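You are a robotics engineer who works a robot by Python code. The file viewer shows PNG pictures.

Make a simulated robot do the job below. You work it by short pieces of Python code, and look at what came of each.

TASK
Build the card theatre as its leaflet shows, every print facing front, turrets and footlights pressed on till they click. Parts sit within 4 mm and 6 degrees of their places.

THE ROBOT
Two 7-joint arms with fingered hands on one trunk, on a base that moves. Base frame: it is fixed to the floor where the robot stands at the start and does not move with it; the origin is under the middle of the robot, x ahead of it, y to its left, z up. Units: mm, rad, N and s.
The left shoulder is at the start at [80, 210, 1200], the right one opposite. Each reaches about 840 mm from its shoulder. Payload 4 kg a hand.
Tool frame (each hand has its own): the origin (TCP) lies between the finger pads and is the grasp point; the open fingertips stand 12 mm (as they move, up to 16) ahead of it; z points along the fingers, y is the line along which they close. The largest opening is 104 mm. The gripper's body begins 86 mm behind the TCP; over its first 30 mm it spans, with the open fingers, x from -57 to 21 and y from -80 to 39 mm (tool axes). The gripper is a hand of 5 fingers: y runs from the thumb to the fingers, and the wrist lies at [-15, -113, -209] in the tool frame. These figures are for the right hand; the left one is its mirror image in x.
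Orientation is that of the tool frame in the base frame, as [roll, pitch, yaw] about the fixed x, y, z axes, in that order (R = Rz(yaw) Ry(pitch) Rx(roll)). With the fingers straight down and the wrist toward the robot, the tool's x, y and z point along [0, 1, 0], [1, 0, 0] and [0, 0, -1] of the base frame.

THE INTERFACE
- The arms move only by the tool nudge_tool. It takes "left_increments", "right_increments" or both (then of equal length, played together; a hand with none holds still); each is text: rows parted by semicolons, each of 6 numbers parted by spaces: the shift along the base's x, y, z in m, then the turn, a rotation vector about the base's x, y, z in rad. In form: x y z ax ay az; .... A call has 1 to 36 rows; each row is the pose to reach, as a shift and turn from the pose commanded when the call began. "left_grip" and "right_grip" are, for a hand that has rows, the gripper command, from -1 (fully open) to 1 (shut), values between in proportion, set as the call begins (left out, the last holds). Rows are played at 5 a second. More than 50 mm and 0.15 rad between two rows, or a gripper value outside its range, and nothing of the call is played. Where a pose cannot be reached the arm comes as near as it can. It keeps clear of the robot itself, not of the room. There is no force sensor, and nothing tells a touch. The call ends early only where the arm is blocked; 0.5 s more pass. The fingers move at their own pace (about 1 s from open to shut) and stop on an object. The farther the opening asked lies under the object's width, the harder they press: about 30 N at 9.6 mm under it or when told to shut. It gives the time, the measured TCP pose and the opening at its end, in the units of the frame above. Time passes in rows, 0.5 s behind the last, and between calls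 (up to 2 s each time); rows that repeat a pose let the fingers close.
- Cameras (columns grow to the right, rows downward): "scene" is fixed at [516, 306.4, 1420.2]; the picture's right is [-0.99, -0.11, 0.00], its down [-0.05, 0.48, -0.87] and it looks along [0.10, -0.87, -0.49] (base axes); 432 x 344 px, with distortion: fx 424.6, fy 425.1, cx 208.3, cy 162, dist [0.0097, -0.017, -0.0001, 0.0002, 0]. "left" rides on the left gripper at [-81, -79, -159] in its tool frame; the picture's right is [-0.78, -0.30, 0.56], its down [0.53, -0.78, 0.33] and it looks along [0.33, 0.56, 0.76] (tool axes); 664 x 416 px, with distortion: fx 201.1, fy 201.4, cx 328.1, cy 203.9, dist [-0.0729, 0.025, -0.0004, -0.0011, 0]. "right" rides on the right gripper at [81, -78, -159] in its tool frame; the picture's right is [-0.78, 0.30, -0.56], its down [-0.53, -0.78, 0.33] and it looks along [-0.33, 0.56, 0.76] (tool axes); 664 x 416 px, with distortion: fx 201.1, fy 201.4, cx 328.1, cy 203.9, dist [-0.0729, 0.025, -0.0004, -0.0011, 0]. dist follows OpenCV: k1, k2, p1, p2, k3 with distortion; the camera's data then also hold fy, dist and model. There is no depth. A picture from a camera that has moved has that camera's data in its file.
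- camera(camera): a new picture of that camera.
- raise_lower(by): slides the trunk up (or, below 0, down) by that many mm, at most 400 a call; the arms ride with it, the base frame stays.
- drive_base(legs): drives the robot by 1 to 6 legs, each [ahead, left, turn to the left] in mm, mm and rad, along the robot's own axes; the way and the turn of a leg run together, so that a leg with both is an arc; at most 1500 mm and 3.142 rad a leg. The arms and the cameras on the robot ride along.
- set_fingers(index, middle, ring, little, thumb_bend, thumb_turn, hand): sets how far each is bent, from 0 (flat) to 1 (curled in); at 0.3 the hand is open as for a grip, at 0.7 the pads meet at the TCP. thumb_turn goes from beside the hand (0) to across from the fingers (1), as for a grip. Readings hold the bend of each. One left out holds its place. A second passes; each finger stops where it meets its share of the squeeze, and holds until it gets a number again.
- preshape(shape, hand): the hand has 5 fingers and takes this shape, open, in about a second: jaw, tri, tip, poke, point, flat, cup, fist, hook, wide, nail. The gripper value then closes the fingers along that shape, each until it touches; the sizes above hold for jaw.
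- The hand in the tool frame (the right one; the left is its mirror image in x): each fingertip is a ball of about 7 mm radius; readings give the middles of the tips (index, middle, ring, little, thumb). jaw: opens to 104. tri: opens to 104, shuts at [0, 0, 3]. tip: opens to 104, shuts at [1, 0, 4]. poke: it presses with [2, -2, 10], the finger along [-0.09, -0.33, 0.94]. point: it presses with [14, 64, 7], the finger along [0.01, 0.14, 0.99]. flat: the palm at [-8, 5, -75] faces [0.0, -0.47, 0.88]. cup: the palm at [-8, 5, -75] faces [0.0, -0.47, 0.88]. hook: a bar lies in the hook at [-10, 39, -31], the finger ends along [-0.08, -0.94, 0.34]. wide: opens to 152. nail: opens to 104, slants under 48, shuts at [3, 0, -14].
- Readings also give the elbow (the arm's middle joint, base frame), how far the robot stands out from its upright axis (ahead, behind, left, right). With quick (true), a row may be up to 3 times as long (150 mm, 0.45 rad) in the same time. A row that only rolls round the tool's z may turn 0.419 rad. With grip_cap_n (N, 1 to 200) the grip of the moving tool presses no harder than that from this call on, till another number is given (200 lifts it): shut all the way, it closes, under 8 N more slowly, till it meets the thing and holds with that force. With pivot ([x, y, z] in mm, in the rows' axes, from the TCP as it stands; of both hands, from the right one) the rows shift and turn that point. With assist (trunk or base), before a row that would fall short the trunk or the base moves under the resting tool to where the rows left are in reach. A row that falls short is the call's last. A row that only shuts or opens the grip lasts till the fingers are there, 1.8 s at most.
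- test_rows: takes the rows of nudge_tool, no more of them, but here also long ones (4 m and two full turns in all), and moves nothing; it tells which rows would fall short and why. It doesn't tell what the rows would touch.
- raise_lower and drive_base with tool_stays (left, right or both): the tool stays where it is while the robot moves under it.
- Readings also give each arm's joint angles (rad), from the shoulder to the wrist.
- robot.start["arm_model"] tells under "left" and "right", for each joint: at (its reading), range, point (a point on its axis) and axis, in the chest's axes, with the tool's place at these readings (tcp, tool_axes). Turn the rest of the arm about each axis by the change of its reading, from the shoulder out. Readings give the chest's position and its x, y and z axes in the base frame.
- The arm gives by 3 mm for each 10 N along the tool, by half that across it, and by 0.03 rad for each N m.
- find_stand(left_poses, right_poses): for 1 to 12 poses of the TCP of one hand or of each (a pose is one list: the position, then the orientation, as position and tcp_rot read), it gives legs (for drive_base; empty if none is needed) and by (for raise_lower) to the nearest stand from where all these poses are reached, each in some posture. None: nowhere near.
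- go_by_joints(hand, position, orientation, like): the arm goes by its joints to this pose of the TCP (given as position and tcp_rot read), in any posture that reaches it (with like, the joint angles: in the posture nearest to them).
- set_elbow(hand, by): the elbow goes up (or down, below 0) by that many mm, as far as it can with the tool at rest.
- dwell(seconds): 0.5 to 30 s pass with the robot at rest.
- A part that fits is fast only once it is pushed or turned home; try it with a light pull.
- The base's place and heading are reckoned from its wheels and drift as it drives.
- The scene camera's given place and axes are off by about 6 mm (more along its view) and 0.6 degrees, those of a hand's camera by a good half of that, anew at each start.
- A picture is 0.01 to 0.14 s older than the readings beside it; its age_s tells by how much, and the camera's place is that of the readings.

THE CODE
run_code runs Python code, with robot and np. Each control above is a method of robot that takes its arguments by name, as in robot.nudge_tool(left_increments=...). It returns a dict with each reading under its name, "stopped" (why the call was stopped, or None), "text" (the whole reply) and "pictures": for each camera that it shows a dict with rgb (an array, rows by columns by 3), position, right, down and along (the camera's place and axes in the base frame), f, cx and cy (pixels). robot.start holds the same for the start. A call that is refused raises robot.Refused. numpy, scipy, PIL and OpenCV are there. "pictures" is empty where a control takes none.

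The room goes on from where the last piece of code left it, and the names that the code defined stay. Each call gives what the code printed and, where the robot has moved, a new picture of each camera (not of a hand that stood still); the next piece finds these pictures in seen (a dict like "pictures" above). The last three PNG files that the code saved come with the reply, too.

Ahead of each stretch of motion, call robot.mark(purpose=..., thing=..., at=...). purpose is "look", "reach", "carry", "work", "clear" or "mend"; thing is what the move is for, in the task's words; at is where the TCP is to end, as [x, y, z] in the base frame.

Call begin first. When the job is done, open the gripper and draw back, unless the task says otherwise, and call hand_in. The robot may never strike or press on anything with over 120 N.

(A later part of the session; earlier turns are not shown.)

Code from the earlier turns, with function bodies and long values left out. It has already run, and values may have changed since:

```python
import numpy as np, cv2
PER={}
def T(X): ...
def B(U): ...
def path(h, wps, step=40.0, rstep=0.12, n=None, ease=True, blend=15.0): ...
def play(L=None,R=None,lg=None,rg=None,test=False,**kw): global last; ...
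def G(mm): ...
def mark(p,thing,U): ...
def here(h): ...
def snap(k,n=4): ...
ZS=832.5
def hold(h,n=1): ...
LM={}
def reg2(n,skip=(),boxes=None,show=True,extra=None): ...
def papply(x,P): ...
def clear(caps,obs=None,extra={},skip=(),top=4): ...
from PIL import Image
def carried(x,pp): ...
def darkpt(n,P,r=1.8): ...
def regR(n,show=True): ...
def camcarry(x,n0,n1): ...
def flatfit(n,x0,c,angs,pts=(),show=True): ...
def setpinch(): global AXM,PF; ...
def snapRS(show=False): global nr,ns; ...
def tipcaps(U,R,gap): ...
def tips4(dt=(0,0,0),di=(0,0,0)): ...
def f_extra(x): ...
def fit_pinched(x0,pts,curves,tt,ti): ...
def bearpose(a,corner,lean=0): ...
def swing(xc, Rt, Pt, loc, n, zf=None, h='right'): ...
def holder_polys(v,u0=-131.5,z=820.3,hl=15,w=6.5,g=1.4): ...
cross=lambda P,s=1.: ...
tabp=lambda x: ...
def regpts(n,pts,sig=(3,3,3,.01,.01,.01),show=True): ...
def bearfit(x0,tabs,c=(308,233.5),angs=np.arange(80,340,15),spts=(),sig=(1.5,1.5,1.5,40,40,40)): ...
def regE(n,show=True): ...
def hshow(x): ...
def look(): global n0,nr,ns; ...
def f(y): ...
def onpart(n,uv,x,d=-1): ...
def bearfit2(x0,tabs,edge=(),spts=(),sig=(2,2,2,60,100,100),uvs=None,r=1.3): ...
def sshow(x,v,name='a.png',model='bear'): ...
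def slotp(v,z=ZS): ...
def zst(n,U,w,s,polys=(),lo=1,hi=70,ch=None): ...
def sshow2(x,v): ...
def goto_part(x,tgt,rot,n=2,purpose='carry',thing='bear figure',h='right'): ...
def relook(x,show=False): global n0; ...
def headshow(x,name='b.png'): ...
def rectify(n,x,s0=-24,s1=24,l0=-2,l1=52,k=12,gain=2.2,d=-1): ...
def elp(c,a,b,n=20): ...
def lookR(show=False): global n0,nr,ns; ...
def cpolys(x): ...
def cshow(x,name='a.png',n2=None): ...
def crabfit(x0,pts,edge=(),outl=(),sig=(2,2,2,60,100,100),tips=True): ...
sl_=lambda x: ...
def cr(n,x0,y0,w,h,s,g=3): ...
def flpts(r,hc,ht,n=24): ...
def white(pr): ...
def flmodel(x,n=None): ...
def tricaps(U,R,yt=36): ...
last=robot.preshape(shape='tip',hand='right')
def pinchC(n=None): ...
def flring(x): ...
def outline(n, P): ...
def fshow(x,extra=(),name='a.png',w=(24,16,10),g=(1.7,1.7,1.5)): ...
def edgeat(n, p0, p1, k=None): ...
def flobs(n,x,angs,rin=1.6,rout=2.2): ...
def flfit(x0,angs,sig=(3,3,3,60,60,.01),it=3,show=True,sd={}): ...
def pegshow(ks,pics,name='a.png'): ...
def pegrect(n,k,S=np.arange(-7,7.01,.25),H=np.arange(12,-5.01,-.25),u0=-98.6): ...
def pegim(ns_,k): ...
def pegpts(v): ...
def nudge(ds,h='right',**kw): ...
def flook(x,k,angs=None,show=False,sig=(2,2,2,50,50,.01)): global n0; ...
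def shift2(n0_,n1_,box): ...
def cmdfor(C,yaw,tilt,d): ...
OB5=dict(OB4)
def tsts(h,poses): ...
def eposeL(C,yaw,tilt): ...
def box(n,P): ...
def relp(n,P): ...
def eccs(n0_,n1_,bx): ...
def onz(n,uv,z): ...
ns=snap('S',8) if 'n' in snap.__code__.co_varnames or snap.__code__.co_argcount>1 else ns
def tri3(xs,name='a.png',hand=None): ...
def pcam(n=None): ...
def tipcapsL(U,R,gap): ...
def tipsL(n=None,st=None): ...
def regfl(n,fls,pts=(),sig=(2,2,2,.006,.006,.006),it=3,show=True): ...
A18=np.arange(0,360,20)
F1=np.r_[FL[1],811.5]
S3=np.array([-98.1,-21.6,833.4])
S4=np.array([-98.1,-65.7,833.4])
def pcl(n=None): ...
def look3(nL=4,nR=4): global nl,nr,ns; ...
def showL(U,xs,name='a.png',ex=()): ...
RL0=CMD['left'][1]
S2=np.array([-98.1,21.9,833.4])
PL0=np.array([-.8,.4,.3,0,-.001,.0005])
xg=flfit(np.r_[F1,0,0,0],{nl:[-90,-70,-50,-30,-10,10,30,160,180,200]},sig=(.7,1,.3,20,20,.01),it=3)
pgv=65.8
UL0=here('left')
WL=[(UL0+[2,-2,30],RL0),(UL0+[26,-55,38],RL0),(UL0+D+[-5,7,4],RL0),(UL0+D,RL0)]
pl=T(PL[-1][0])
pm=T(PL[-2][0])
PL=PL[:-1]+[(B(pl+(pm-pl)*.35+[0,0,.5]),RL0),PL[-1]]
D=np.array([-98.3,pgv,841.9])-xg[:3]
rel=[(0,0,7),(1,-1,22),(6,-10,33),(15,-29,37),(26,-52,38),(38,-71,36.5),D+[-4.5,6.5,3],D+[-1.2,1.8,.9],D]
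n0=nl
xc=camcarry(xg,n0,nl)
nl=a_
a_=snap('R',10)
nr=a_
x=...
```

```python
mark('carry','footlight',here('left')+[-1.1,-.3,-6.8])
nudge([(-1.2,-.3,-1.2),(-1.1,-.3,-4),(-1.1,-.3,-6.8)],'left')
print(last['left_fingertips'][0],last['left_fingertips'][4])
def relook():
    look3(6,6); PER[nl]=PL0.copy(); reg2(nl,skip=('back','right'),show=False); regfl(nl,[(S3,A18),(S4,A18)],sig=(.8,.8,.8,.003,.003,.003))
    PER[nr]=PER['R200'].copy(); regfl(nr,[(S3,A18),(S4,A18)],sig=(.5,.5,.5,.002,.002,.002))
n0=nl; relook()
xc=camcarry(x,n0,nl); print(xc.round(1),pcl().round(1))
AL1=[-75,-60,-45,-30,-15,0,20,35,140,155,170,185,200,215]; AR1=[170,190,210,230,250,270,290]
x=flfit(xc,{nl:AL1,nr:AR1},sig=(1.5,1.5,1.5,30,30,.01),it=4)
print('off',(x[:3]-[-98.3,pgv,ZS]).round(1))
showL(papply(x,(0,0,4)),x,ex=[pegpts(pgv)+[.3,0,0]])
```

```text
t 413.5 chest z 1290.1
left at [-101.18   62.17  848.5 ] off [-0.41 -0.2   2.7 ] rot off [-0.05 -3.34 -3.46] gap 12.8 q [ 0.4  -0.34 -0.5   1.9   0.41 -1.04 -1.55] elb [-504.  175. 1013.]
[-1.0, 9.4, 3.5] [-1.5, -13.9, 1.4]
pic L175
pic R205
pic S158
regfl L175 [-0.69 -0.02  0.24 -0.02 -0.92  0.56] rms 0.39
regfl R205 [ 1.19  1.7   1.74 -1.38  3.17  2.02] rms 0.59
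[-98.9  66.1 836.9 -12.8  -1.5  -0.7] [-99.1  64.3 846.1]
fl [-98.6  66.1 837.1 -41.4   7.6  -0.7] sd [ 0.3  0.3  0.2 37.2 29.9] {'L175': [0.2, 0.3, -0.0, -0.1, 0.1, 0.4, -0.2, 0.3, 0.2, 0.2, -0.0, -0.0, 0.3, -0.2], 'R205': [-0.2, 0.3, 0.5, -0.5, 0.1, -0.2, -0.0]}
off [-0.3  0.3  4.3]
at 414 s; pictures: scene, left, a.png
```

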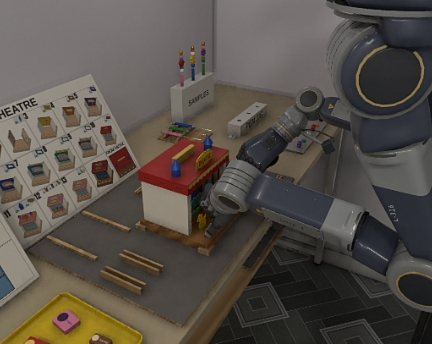

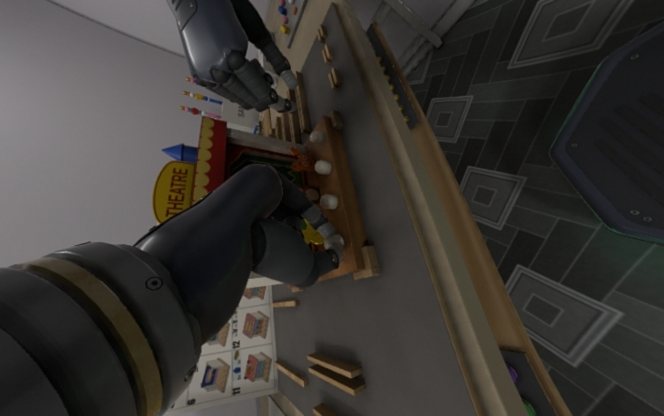

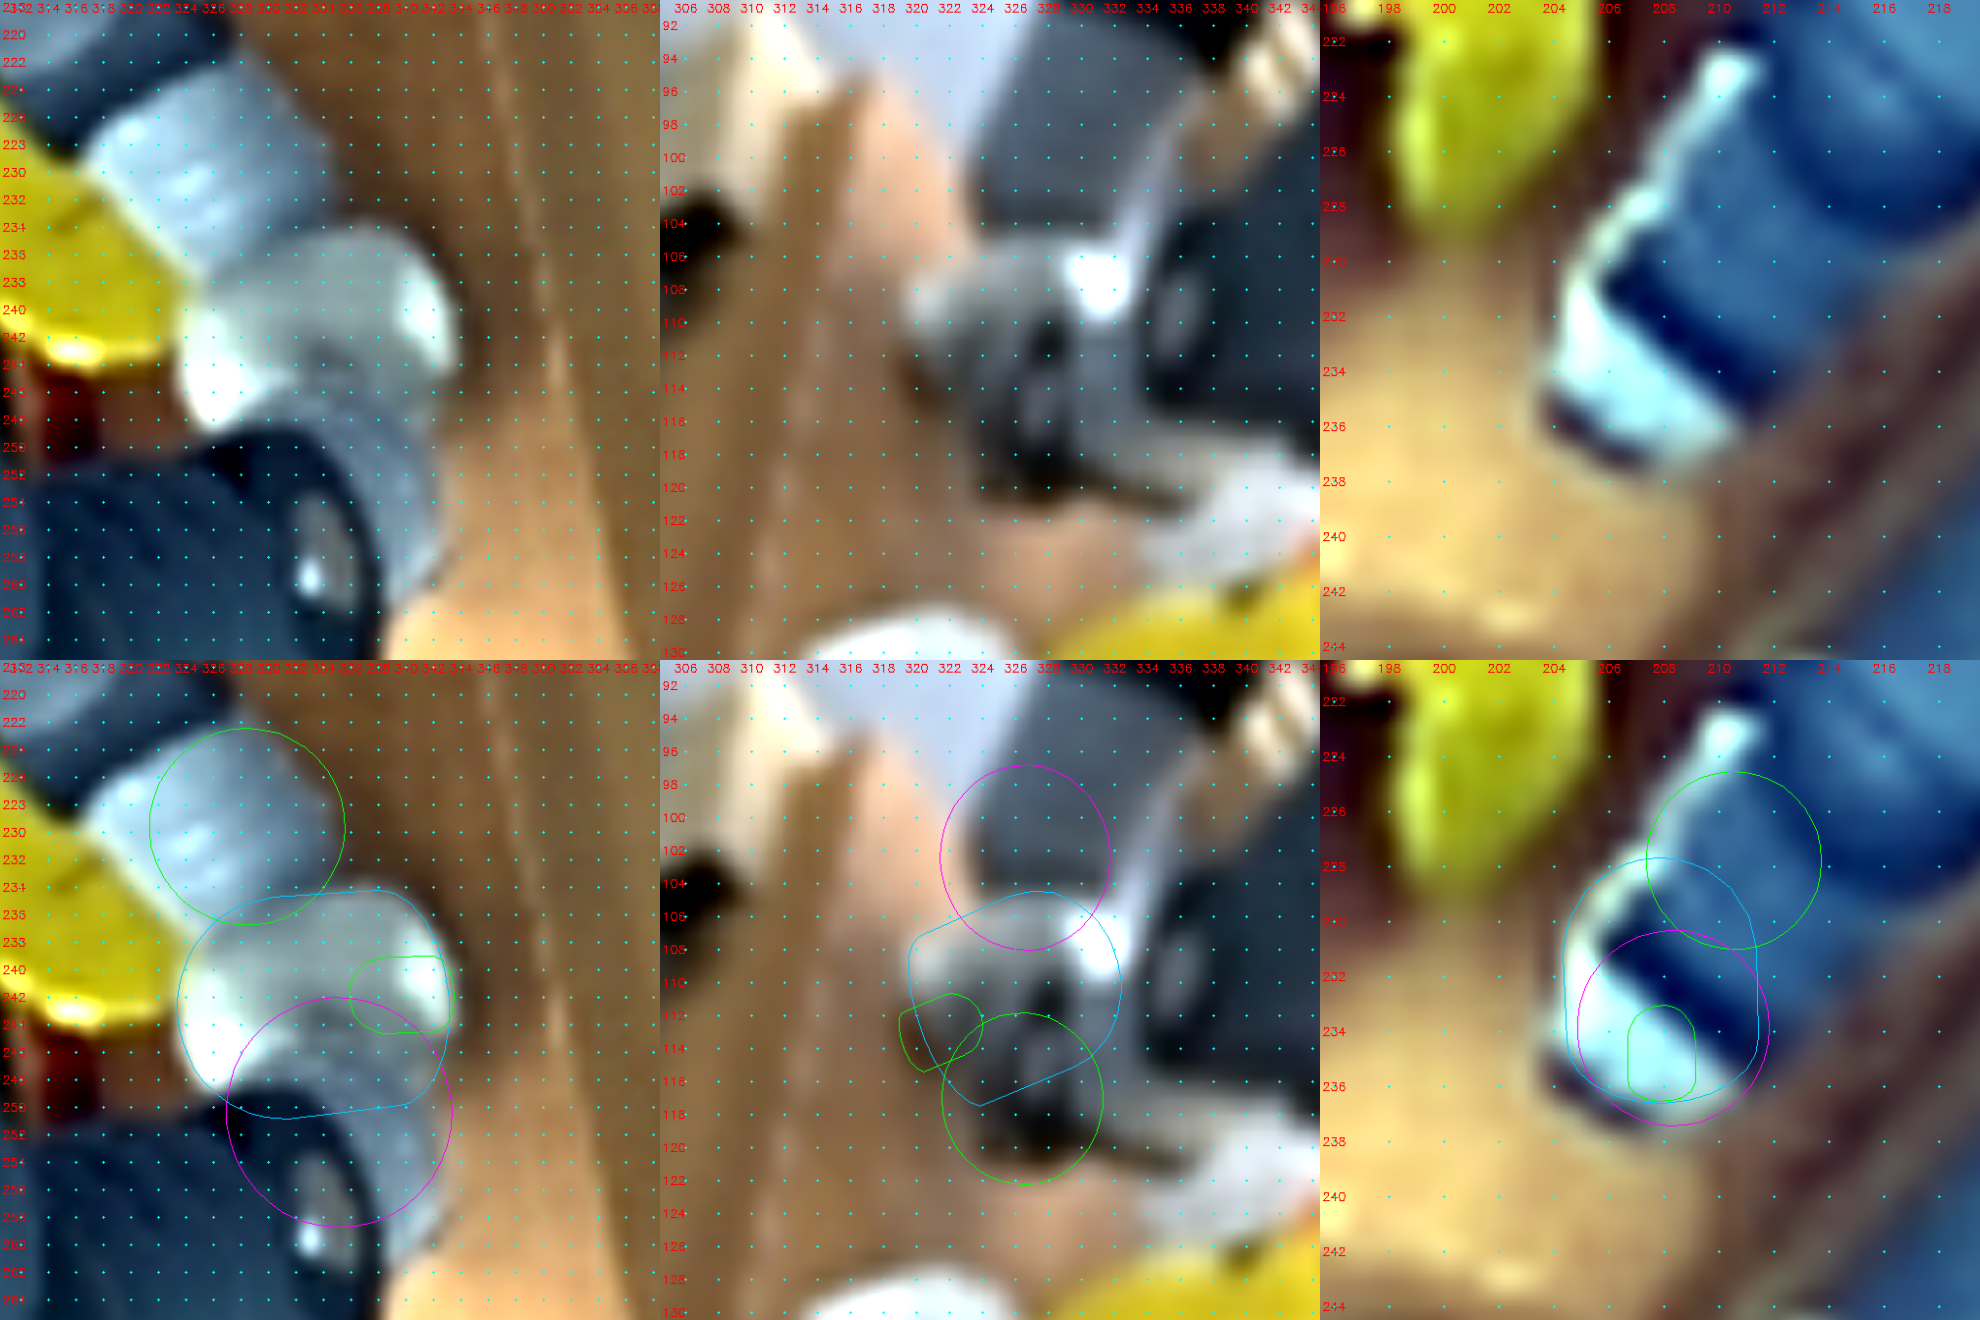

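```python
mark('work','footlight',here('left')+[0,0,-5.5])
nudge([(0,0,-.5),(0,0,-1.5),(0,0,-4),(0,0,-7),(0,0,-10),(0,0,-12.3)],'left',grip_cap_n=20)
print(last['left_fingertips'][0],last['left_fingertips'][4])
n0=nl; nr0=nr; relook(); print(pcl().round(1),shift2(nr0,nr,(315,104,324,114)),shift2(nr0,nr,(304,150,324,170)))
x=flfit([-98.4,pgv,834,0,0,0],{nl:AL1,nr:AR1},sig=(1.5,1.5,2.5,20,20,.01),it=4)
flfit(np.r_[S2,0,0,0],{nl:A18,nr:A18},sig=(1.5,1.5,1.5,.01,.01,.01),it=3)
showL(papply(x,(0,0,4)),x,ex=[pegpts(pgv)+[.3,0,0]])
```

```text
t 414.9 chest z 1289.8
left at [-101.49   63.13  843.7 ] off [-0.73  0.75 10.2 ] rot off [ -3.76 -13.66  -0.57] gap 9.6 q [ 0.39 -0.34 -0.49  1.88  0.42 -1.01 -1.57] elb [-508.  175. 1014.]
[-2.5, 9.0, 3.7] [1.0, -13.1, 2.3]
pic L176
pic R206
pic S159
regfl L176 [-0.79  0.3   0.52 -1.22 -0.91  0.54] rms 0.55
regfl R206 [ 1.43  1.44  1.71 -0.36  3.9   1.89] rms 0.42
[-99.2  63.5 841.2] [-1.15  3.54] [0.01 0.85]
fl [-98.3  65.7 832.9  10.7   1.1  -0. ] sd [ 0.3  0.2  0.2 22.5 19.3] {'L176': [-0.6, 0.1, -0.3, -0.2, 0.0, 0.2, 0.0, -0.1, -0.3, 0.1, 0.1, -0.0, 0.1, 0.5], 'R206': [0.3, 0.2, 0.2, 0.2, 0.1, -0.2, -0.3]}
fl [-98.2  22.2 834.4   0.    0.   -0. ] sd [0.2 0.1 0.2 0.  0. ] {'L176': [0.2, 0.0, -0.1, 0.1, 0.2, 1.4, 0.8, -0.5, 1.1, -0.3, -0.1, 0.5, 0.3, 0.3, 0.1, 0.2, -0.4, 0.0], 'R206': [0.1, 0.1, -0.2, 0.3, 0.2, -0.1, 0.0, -0.2, -0.7, -0.3, 0.3, 0.3, 0.2, 0.1, -0.3, -0.1, -0.2, -0.4]}
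at 416 s; pictures: scene, left, a.png
```

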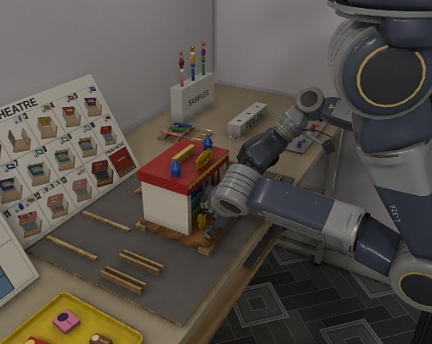

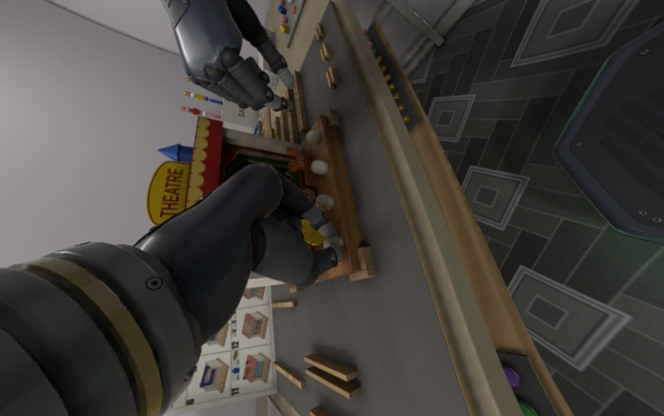

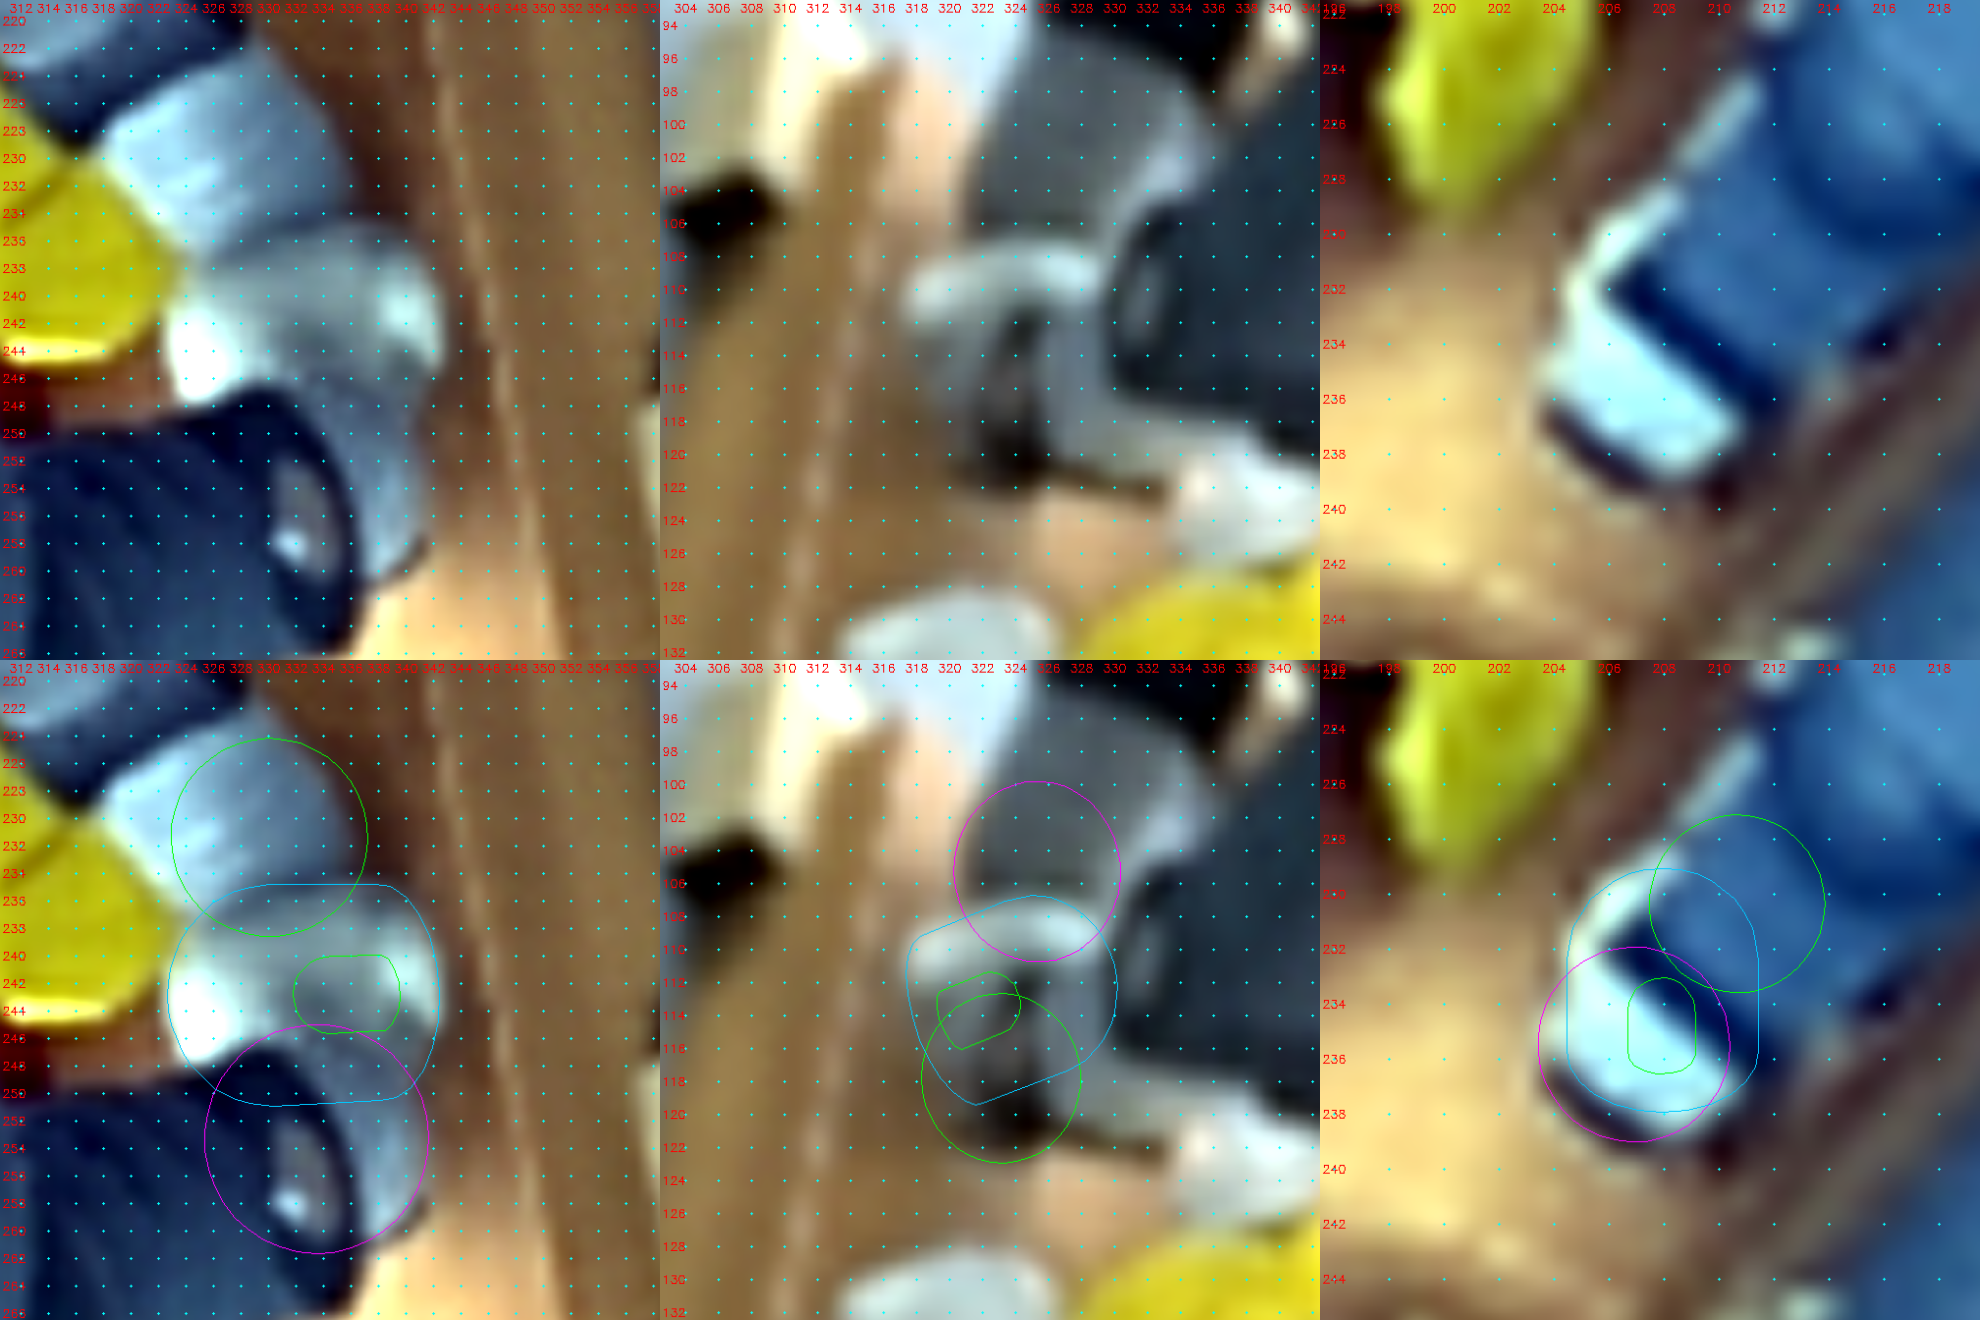

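```python
mark('work','footlight',here('left')+[0,0,11.6])
nudge([(0,0,4.5),(0,0,9),(0,0,11.6)],'left')
print(last['left_fingertips'][0],last['left_fingertips'][4])
n0=nl; nr0=nr; relook(); print(pcl().round(1))
x=flfit([-98.4,pgv,833.5,0,0,0],{nl:AL1,nr:AR1},sig=(1.5,1.5,2.5,20,20,.01),it=4)
flfit(np.r_[S2,0,0,0],{nl:A18,nr:A18},sig=(1.5,1.5,1.5,.01,.01,.01),it=3)
showL(papply(x,(0,0,4)),x,ex=[pegpts(pgv)+[.3,0,0]])
```

```text
t 416.8 chest z 1289.5
left at [-100.47   63.04  846.  ] off [0.29 0.66 0.9 ] rot off [ 2.14  2.42 -2.71] gap 9.1 q [ 0.39 -0.34 -0.5   1.9   0.41 -1.04 -1.55] elb [-505.  173. 1014.]
[-2.5, 9.0, 3.7] [-0.9, -13.3, 1.4]
pic L177
pic R207
pic S160
regfl L177 [-0.61  0.83  0.58 -3.58 -0.67  0.64] rms 0.52
regfl R207 [ 1.28  1.61  1.74 -1.01  3.42  1.97] rms 0.59
[-99.3  64.3 843.5]
fl [-98.   65.8 832.7  -7.    2.5  -0. ] sd [ 0.3  0.2  0.2 20.4 19.4] {'L177': [0.3, 0.3, -0.2, 0.0, 0.2, 0.4, 0.1, 0.2, 1.6, 0.2, 0.1, 0.0, 0.5, -0.1], 'R207': [0.2, -0.1, 0.1, -0.1, 0.2, -0.3, -0.1]}
fl [-98.1  22.1 834.1   0.   -0.   -0. ] sd [0.2 0.1 0.1 0.  0. ] {'L177': [0.0, 0.2, -0.1, -0.1, 0.1, 0.9, 0.5, 1.3, 1.7, 0.1, -0.2, 0.6, 0.3, 0.5, 0.4, 0.0, -0.3, 0.1], 'R207': [0.0, 0.2, -0.1, 0.0, 0.1, 0.1, -0.1, 0.7, 0.6, -0.1, 0.1, 0.1, 0.4, 0.2, -0.0, -0.2, -0.1, -0.2]}
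at 417 s; pictures: scene, a.png
```

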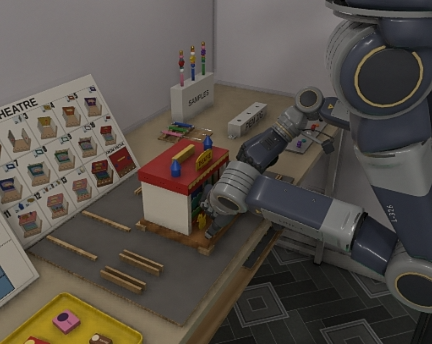

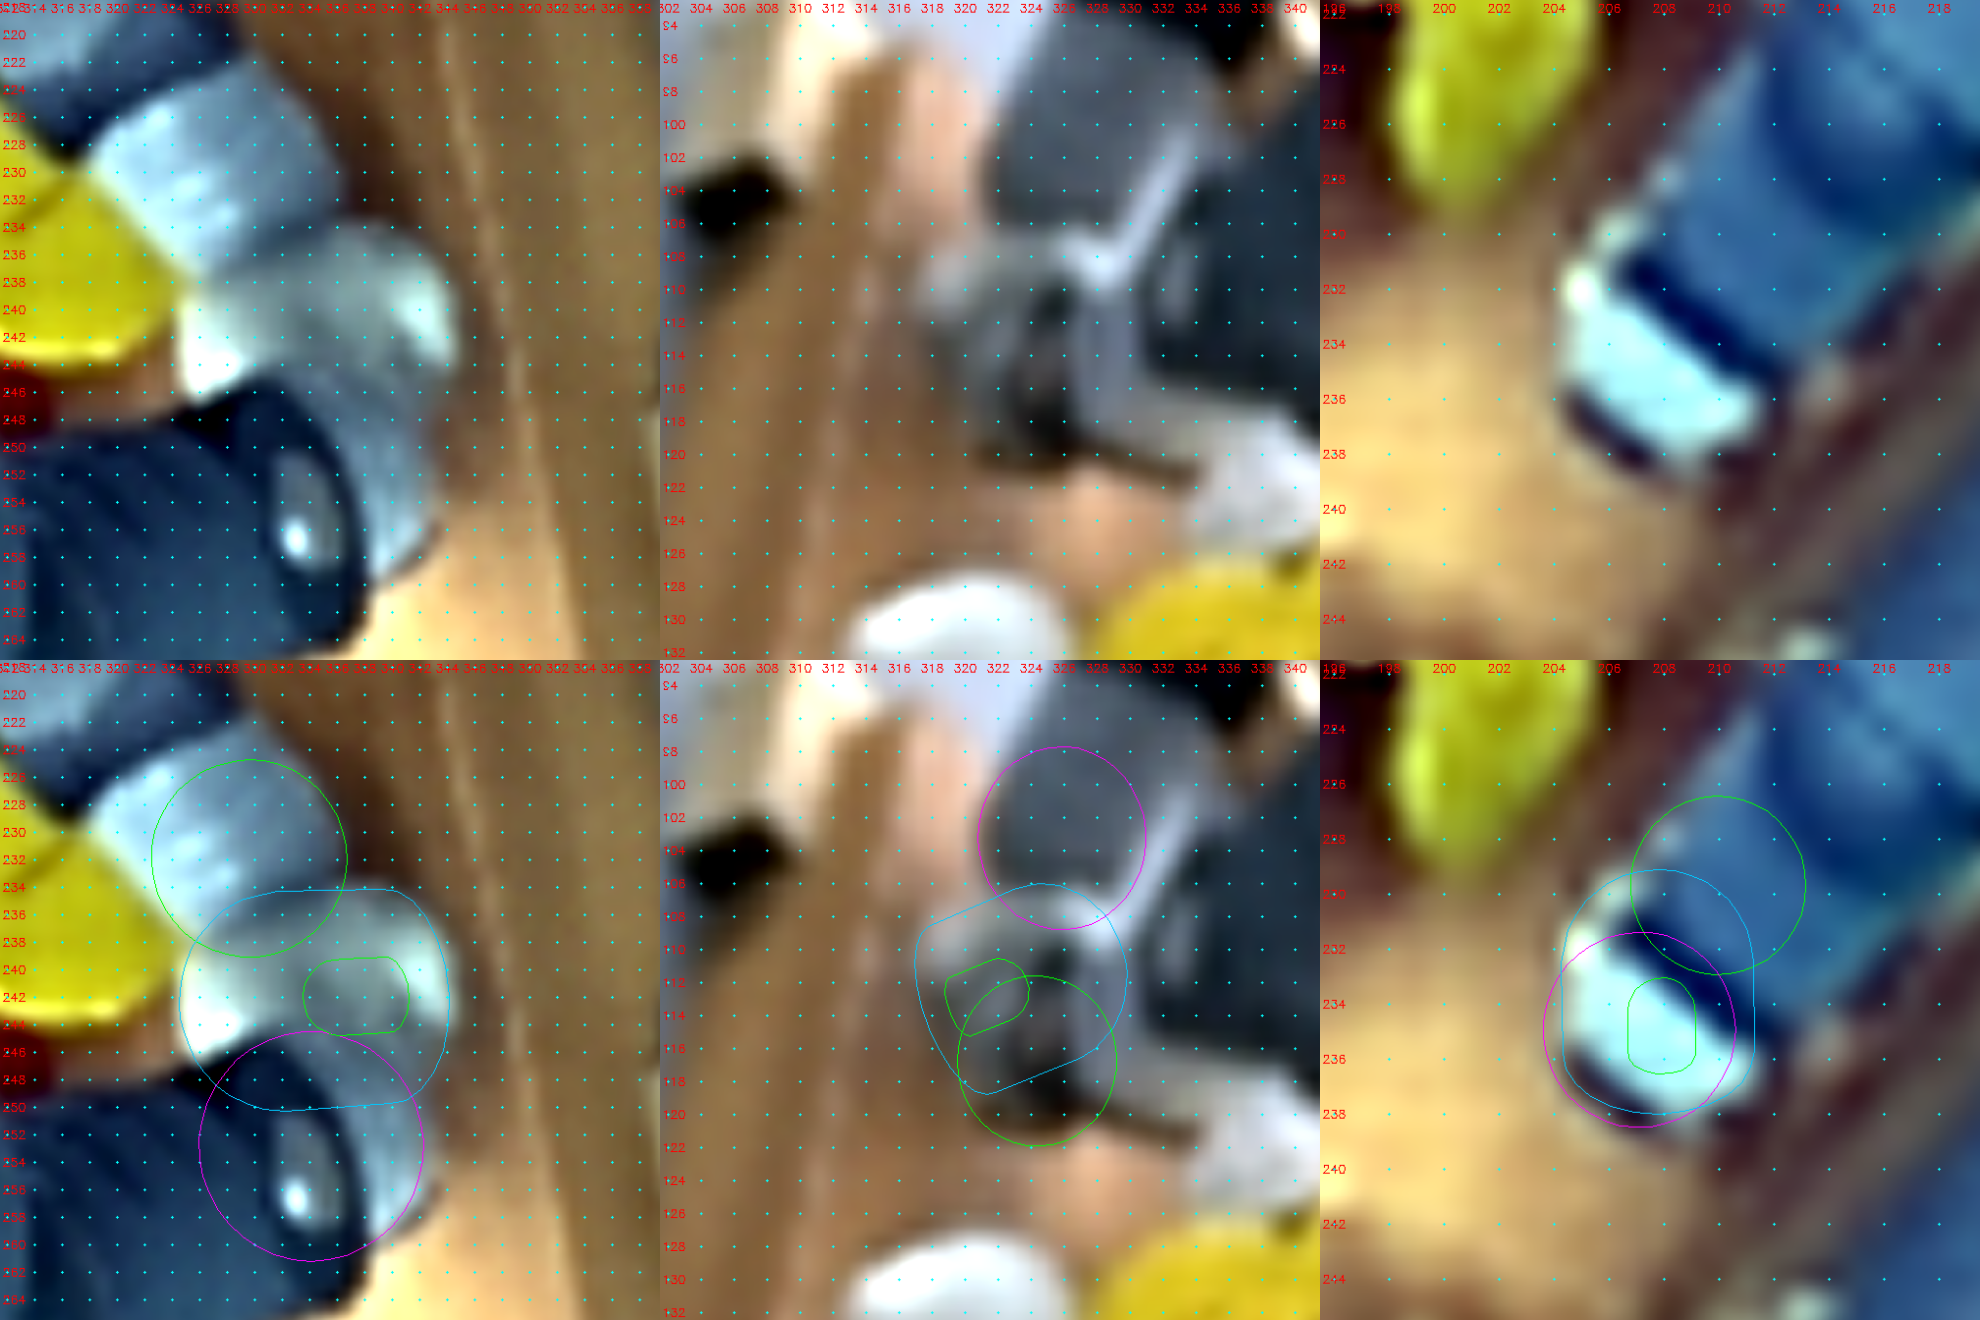

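```python
mark('clear','footlight',here('left')+[0,-2,17])
nudge([(0,0,-.5),(0,0,9),(0,-2,17)],'left',lg=G(22))
mark('work','footlight',here('left')+[.8,-40.4,-10])
nudge([(.3,-14,1.5),(.6,-30,1),(.8,-39,-2),(.8,-40.4,-5.5)],'left',lg=1,grip_cap_n=20)
print(last['left_fingertips'][0],last['left_fingertips'][4])
relook(); print(pcl().round(1))
S1=np.array([-98.1,65.8,833.4])
x=flfit(np.r_[S2,0,0,0],{nl:[-100,-80,-60,-40,-20,0,20,40,60,80],nr:[90,110,130,150,170,190,210,230,250]},sig=(1,1,1.5,.01,.01,.01),it=3)
flfit(np.r_[S1,0,0,0],{nl:A18},sig=(.01,1,1.5,.01,.01,.01),it=3)
showL(papply(x,(0,0,10)),x)
```

```text
t 418.5 chest z 1289.7
left at [-100.63   62.42  863.  ] off [0.13 2.04 0.9 ] rot off [ 1.78  0.25 -2.15] gap 22.5 q [ 0.39 -0.33 -0.51  1.95  0.39 -1.08 -1.5 ] elb [-500.  176. 1011.]
t 419.8 chest z 1289.2
left at [-100.78   21.56  858.9 ] off [-0.81  1.58  2.3 ] rot off [ 1.78  0.25 -2.15] gap 0.2 q [ 0.38 -0.3  -0.67  1.89  0.27 -1.   -1.34] elb [-494.  182. 1008.]
[-2.3, 4.9, 4.4] [0.2, -6.7, 3.1]
pic L178
pic R208
pic S161
regfl L178 [-0.67  0.71 -0.09 -0.98 -0.31  1.74] rms 0.32
regfl R208 [ 1.39  1.58  1.8  -0.88  3.86  1.91] rms 0.62
[-98.5  22.7 856.6]
fl [-98.3  21.9 833.9   0.    0.   -0. ] sd [0.2 0.1 0.3 0.  0. ] {'L178': [0.1, 0.0, -0.1, -0.7, -0.1, -0.2, -0.0, -0.1, 0.0, -0.1], 'R208': [0.0, -0.1, 1.0, 0.4, 0.4, -0.2, 0.1, 0.4, 0.1]}
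fl [-98.1  66.  832.8  -0.   -0.    0. ] sd [0.  0.1 0.1 0.  0. ] {'L178': [0.2, -0.0, -0.3, -0.1, 0.0, 0.1, 0.1, 0.2, 0.0, -0.1, -0.1, -0.2, 0.4, -0.1, 0.2, -0.4, 0.3, -0.2]}
at 420 s; pictures: scene, left, a.png
```

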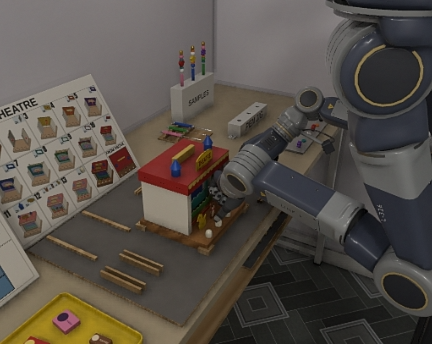

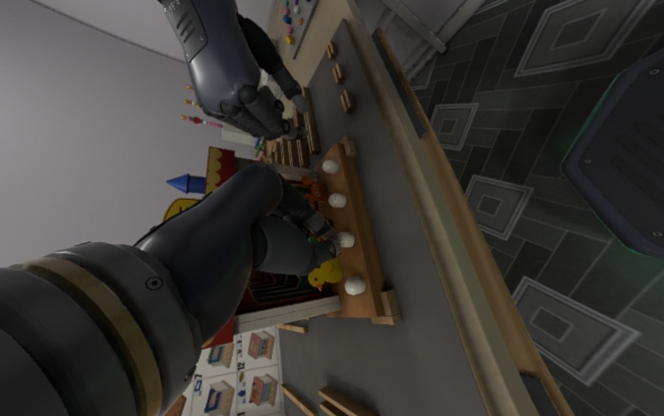

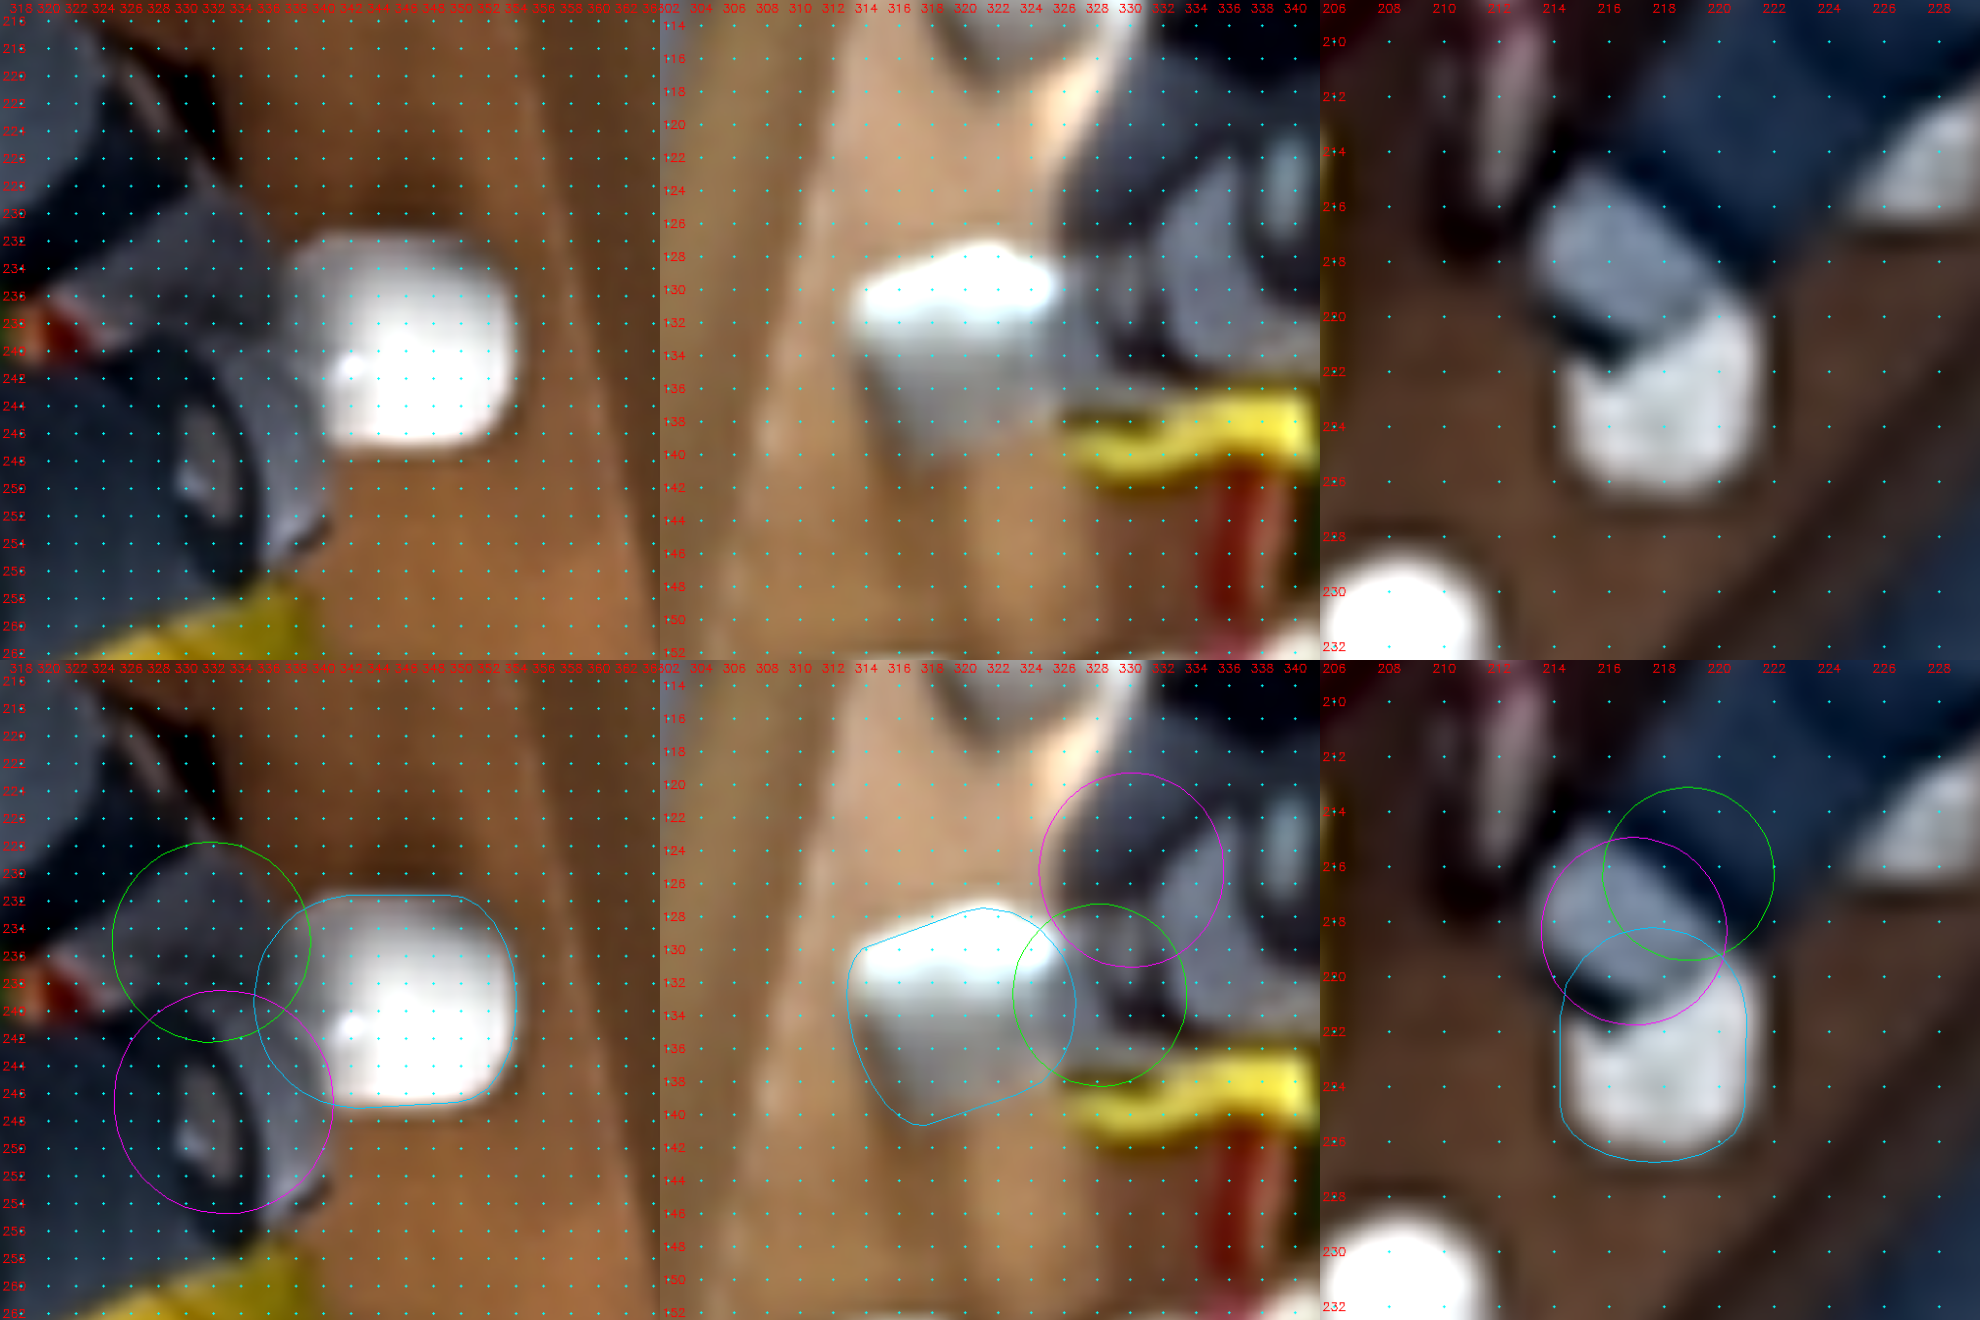

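```python
mark('work','footlight',here('left')+[.4,-1,-6])
nudge([(.4,-1,-3),(.4,-1,-7),(.4,-1,-11),(.4,-1,-14.5)],'left')
print(last['left_fingertips'][0],last['left_fingertips'][4])
nr0=nr; ns0=ns; relook(); print(pcl().round(1),shift2(nr0,nr,(310,126,320,140)),shift2(nr0,nr,(304,150,324,170)),shift2(ns0,ns,(214,223,223,229)))
x=flfit(np.r_[S2,0,0,0],{nl:[-100,-80,-60,-40,-20,0,20,40,60,80],nr:[90,110,130,150,170,190,210,230,250]},sig=(1,1,1.5,.01,.01,.01),it=3)
flfit(np.r_[S1,0,0,0],{nl:A18},sig=(.01,1,1.5,.01,.01,.01),it=3)
showL(papply(x,(0,0,10)),x)
```

```text
t 421.1 chest z 1289.3
left at [-100.36   18.68  853.3 ] off [-0.79 -0.3  11.2 ] rot off [ -4.43 -17.99  -0.48] gap 0.2 q [ 0.38 -0.3  -0.66  1.87  0.28 -0.96 -1.36] elb [-496.  181. 1008.]
[-2.0, 1.2, 3.4] [2.7, -6.1, 1.7]
pic L179
pic R209
pic S162
regfl L179 [-0.73  0.25  0.03  0.47 -0.47  1.49] rms 0.35
regfl R209 [ 1.85  1.86  1.82 -1.89  5.78  1.97] rms 0.56
[-97.6  19.7 851.8] [0.06 0.28] [0.15 0.35] [-0.01  0.38]
fl [-98.4  21.9 833.1   0.   -0.    0. ] sd [0.2 0.1 0.2 0.  0. ] {'L179': [0.0, 0.1, -0.1, -0.5, -0.2, 0.1, -0.0, -0.2, -0.0, 0.0], 'R209': [0.1, -0.1, 0.6, 0.2, 0.1, 0.0, -0.1, 0.3, 0.4]}
fl [-98.1  65.9 832.9  -0.   -0.    0. ] sd [0.  0.1 0.1 0.  0. ] {'L179': [0.1, 0.1, -0.2, -0.1, 0.2, 0.1, -0.0, 0.1, 0.0, 0.2, 0.0, -0.2, 0.2, -0.1, 0.1, -0.3, 0.5, -0.0]}
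at 421 s; pictures: scene, left, a.png
```

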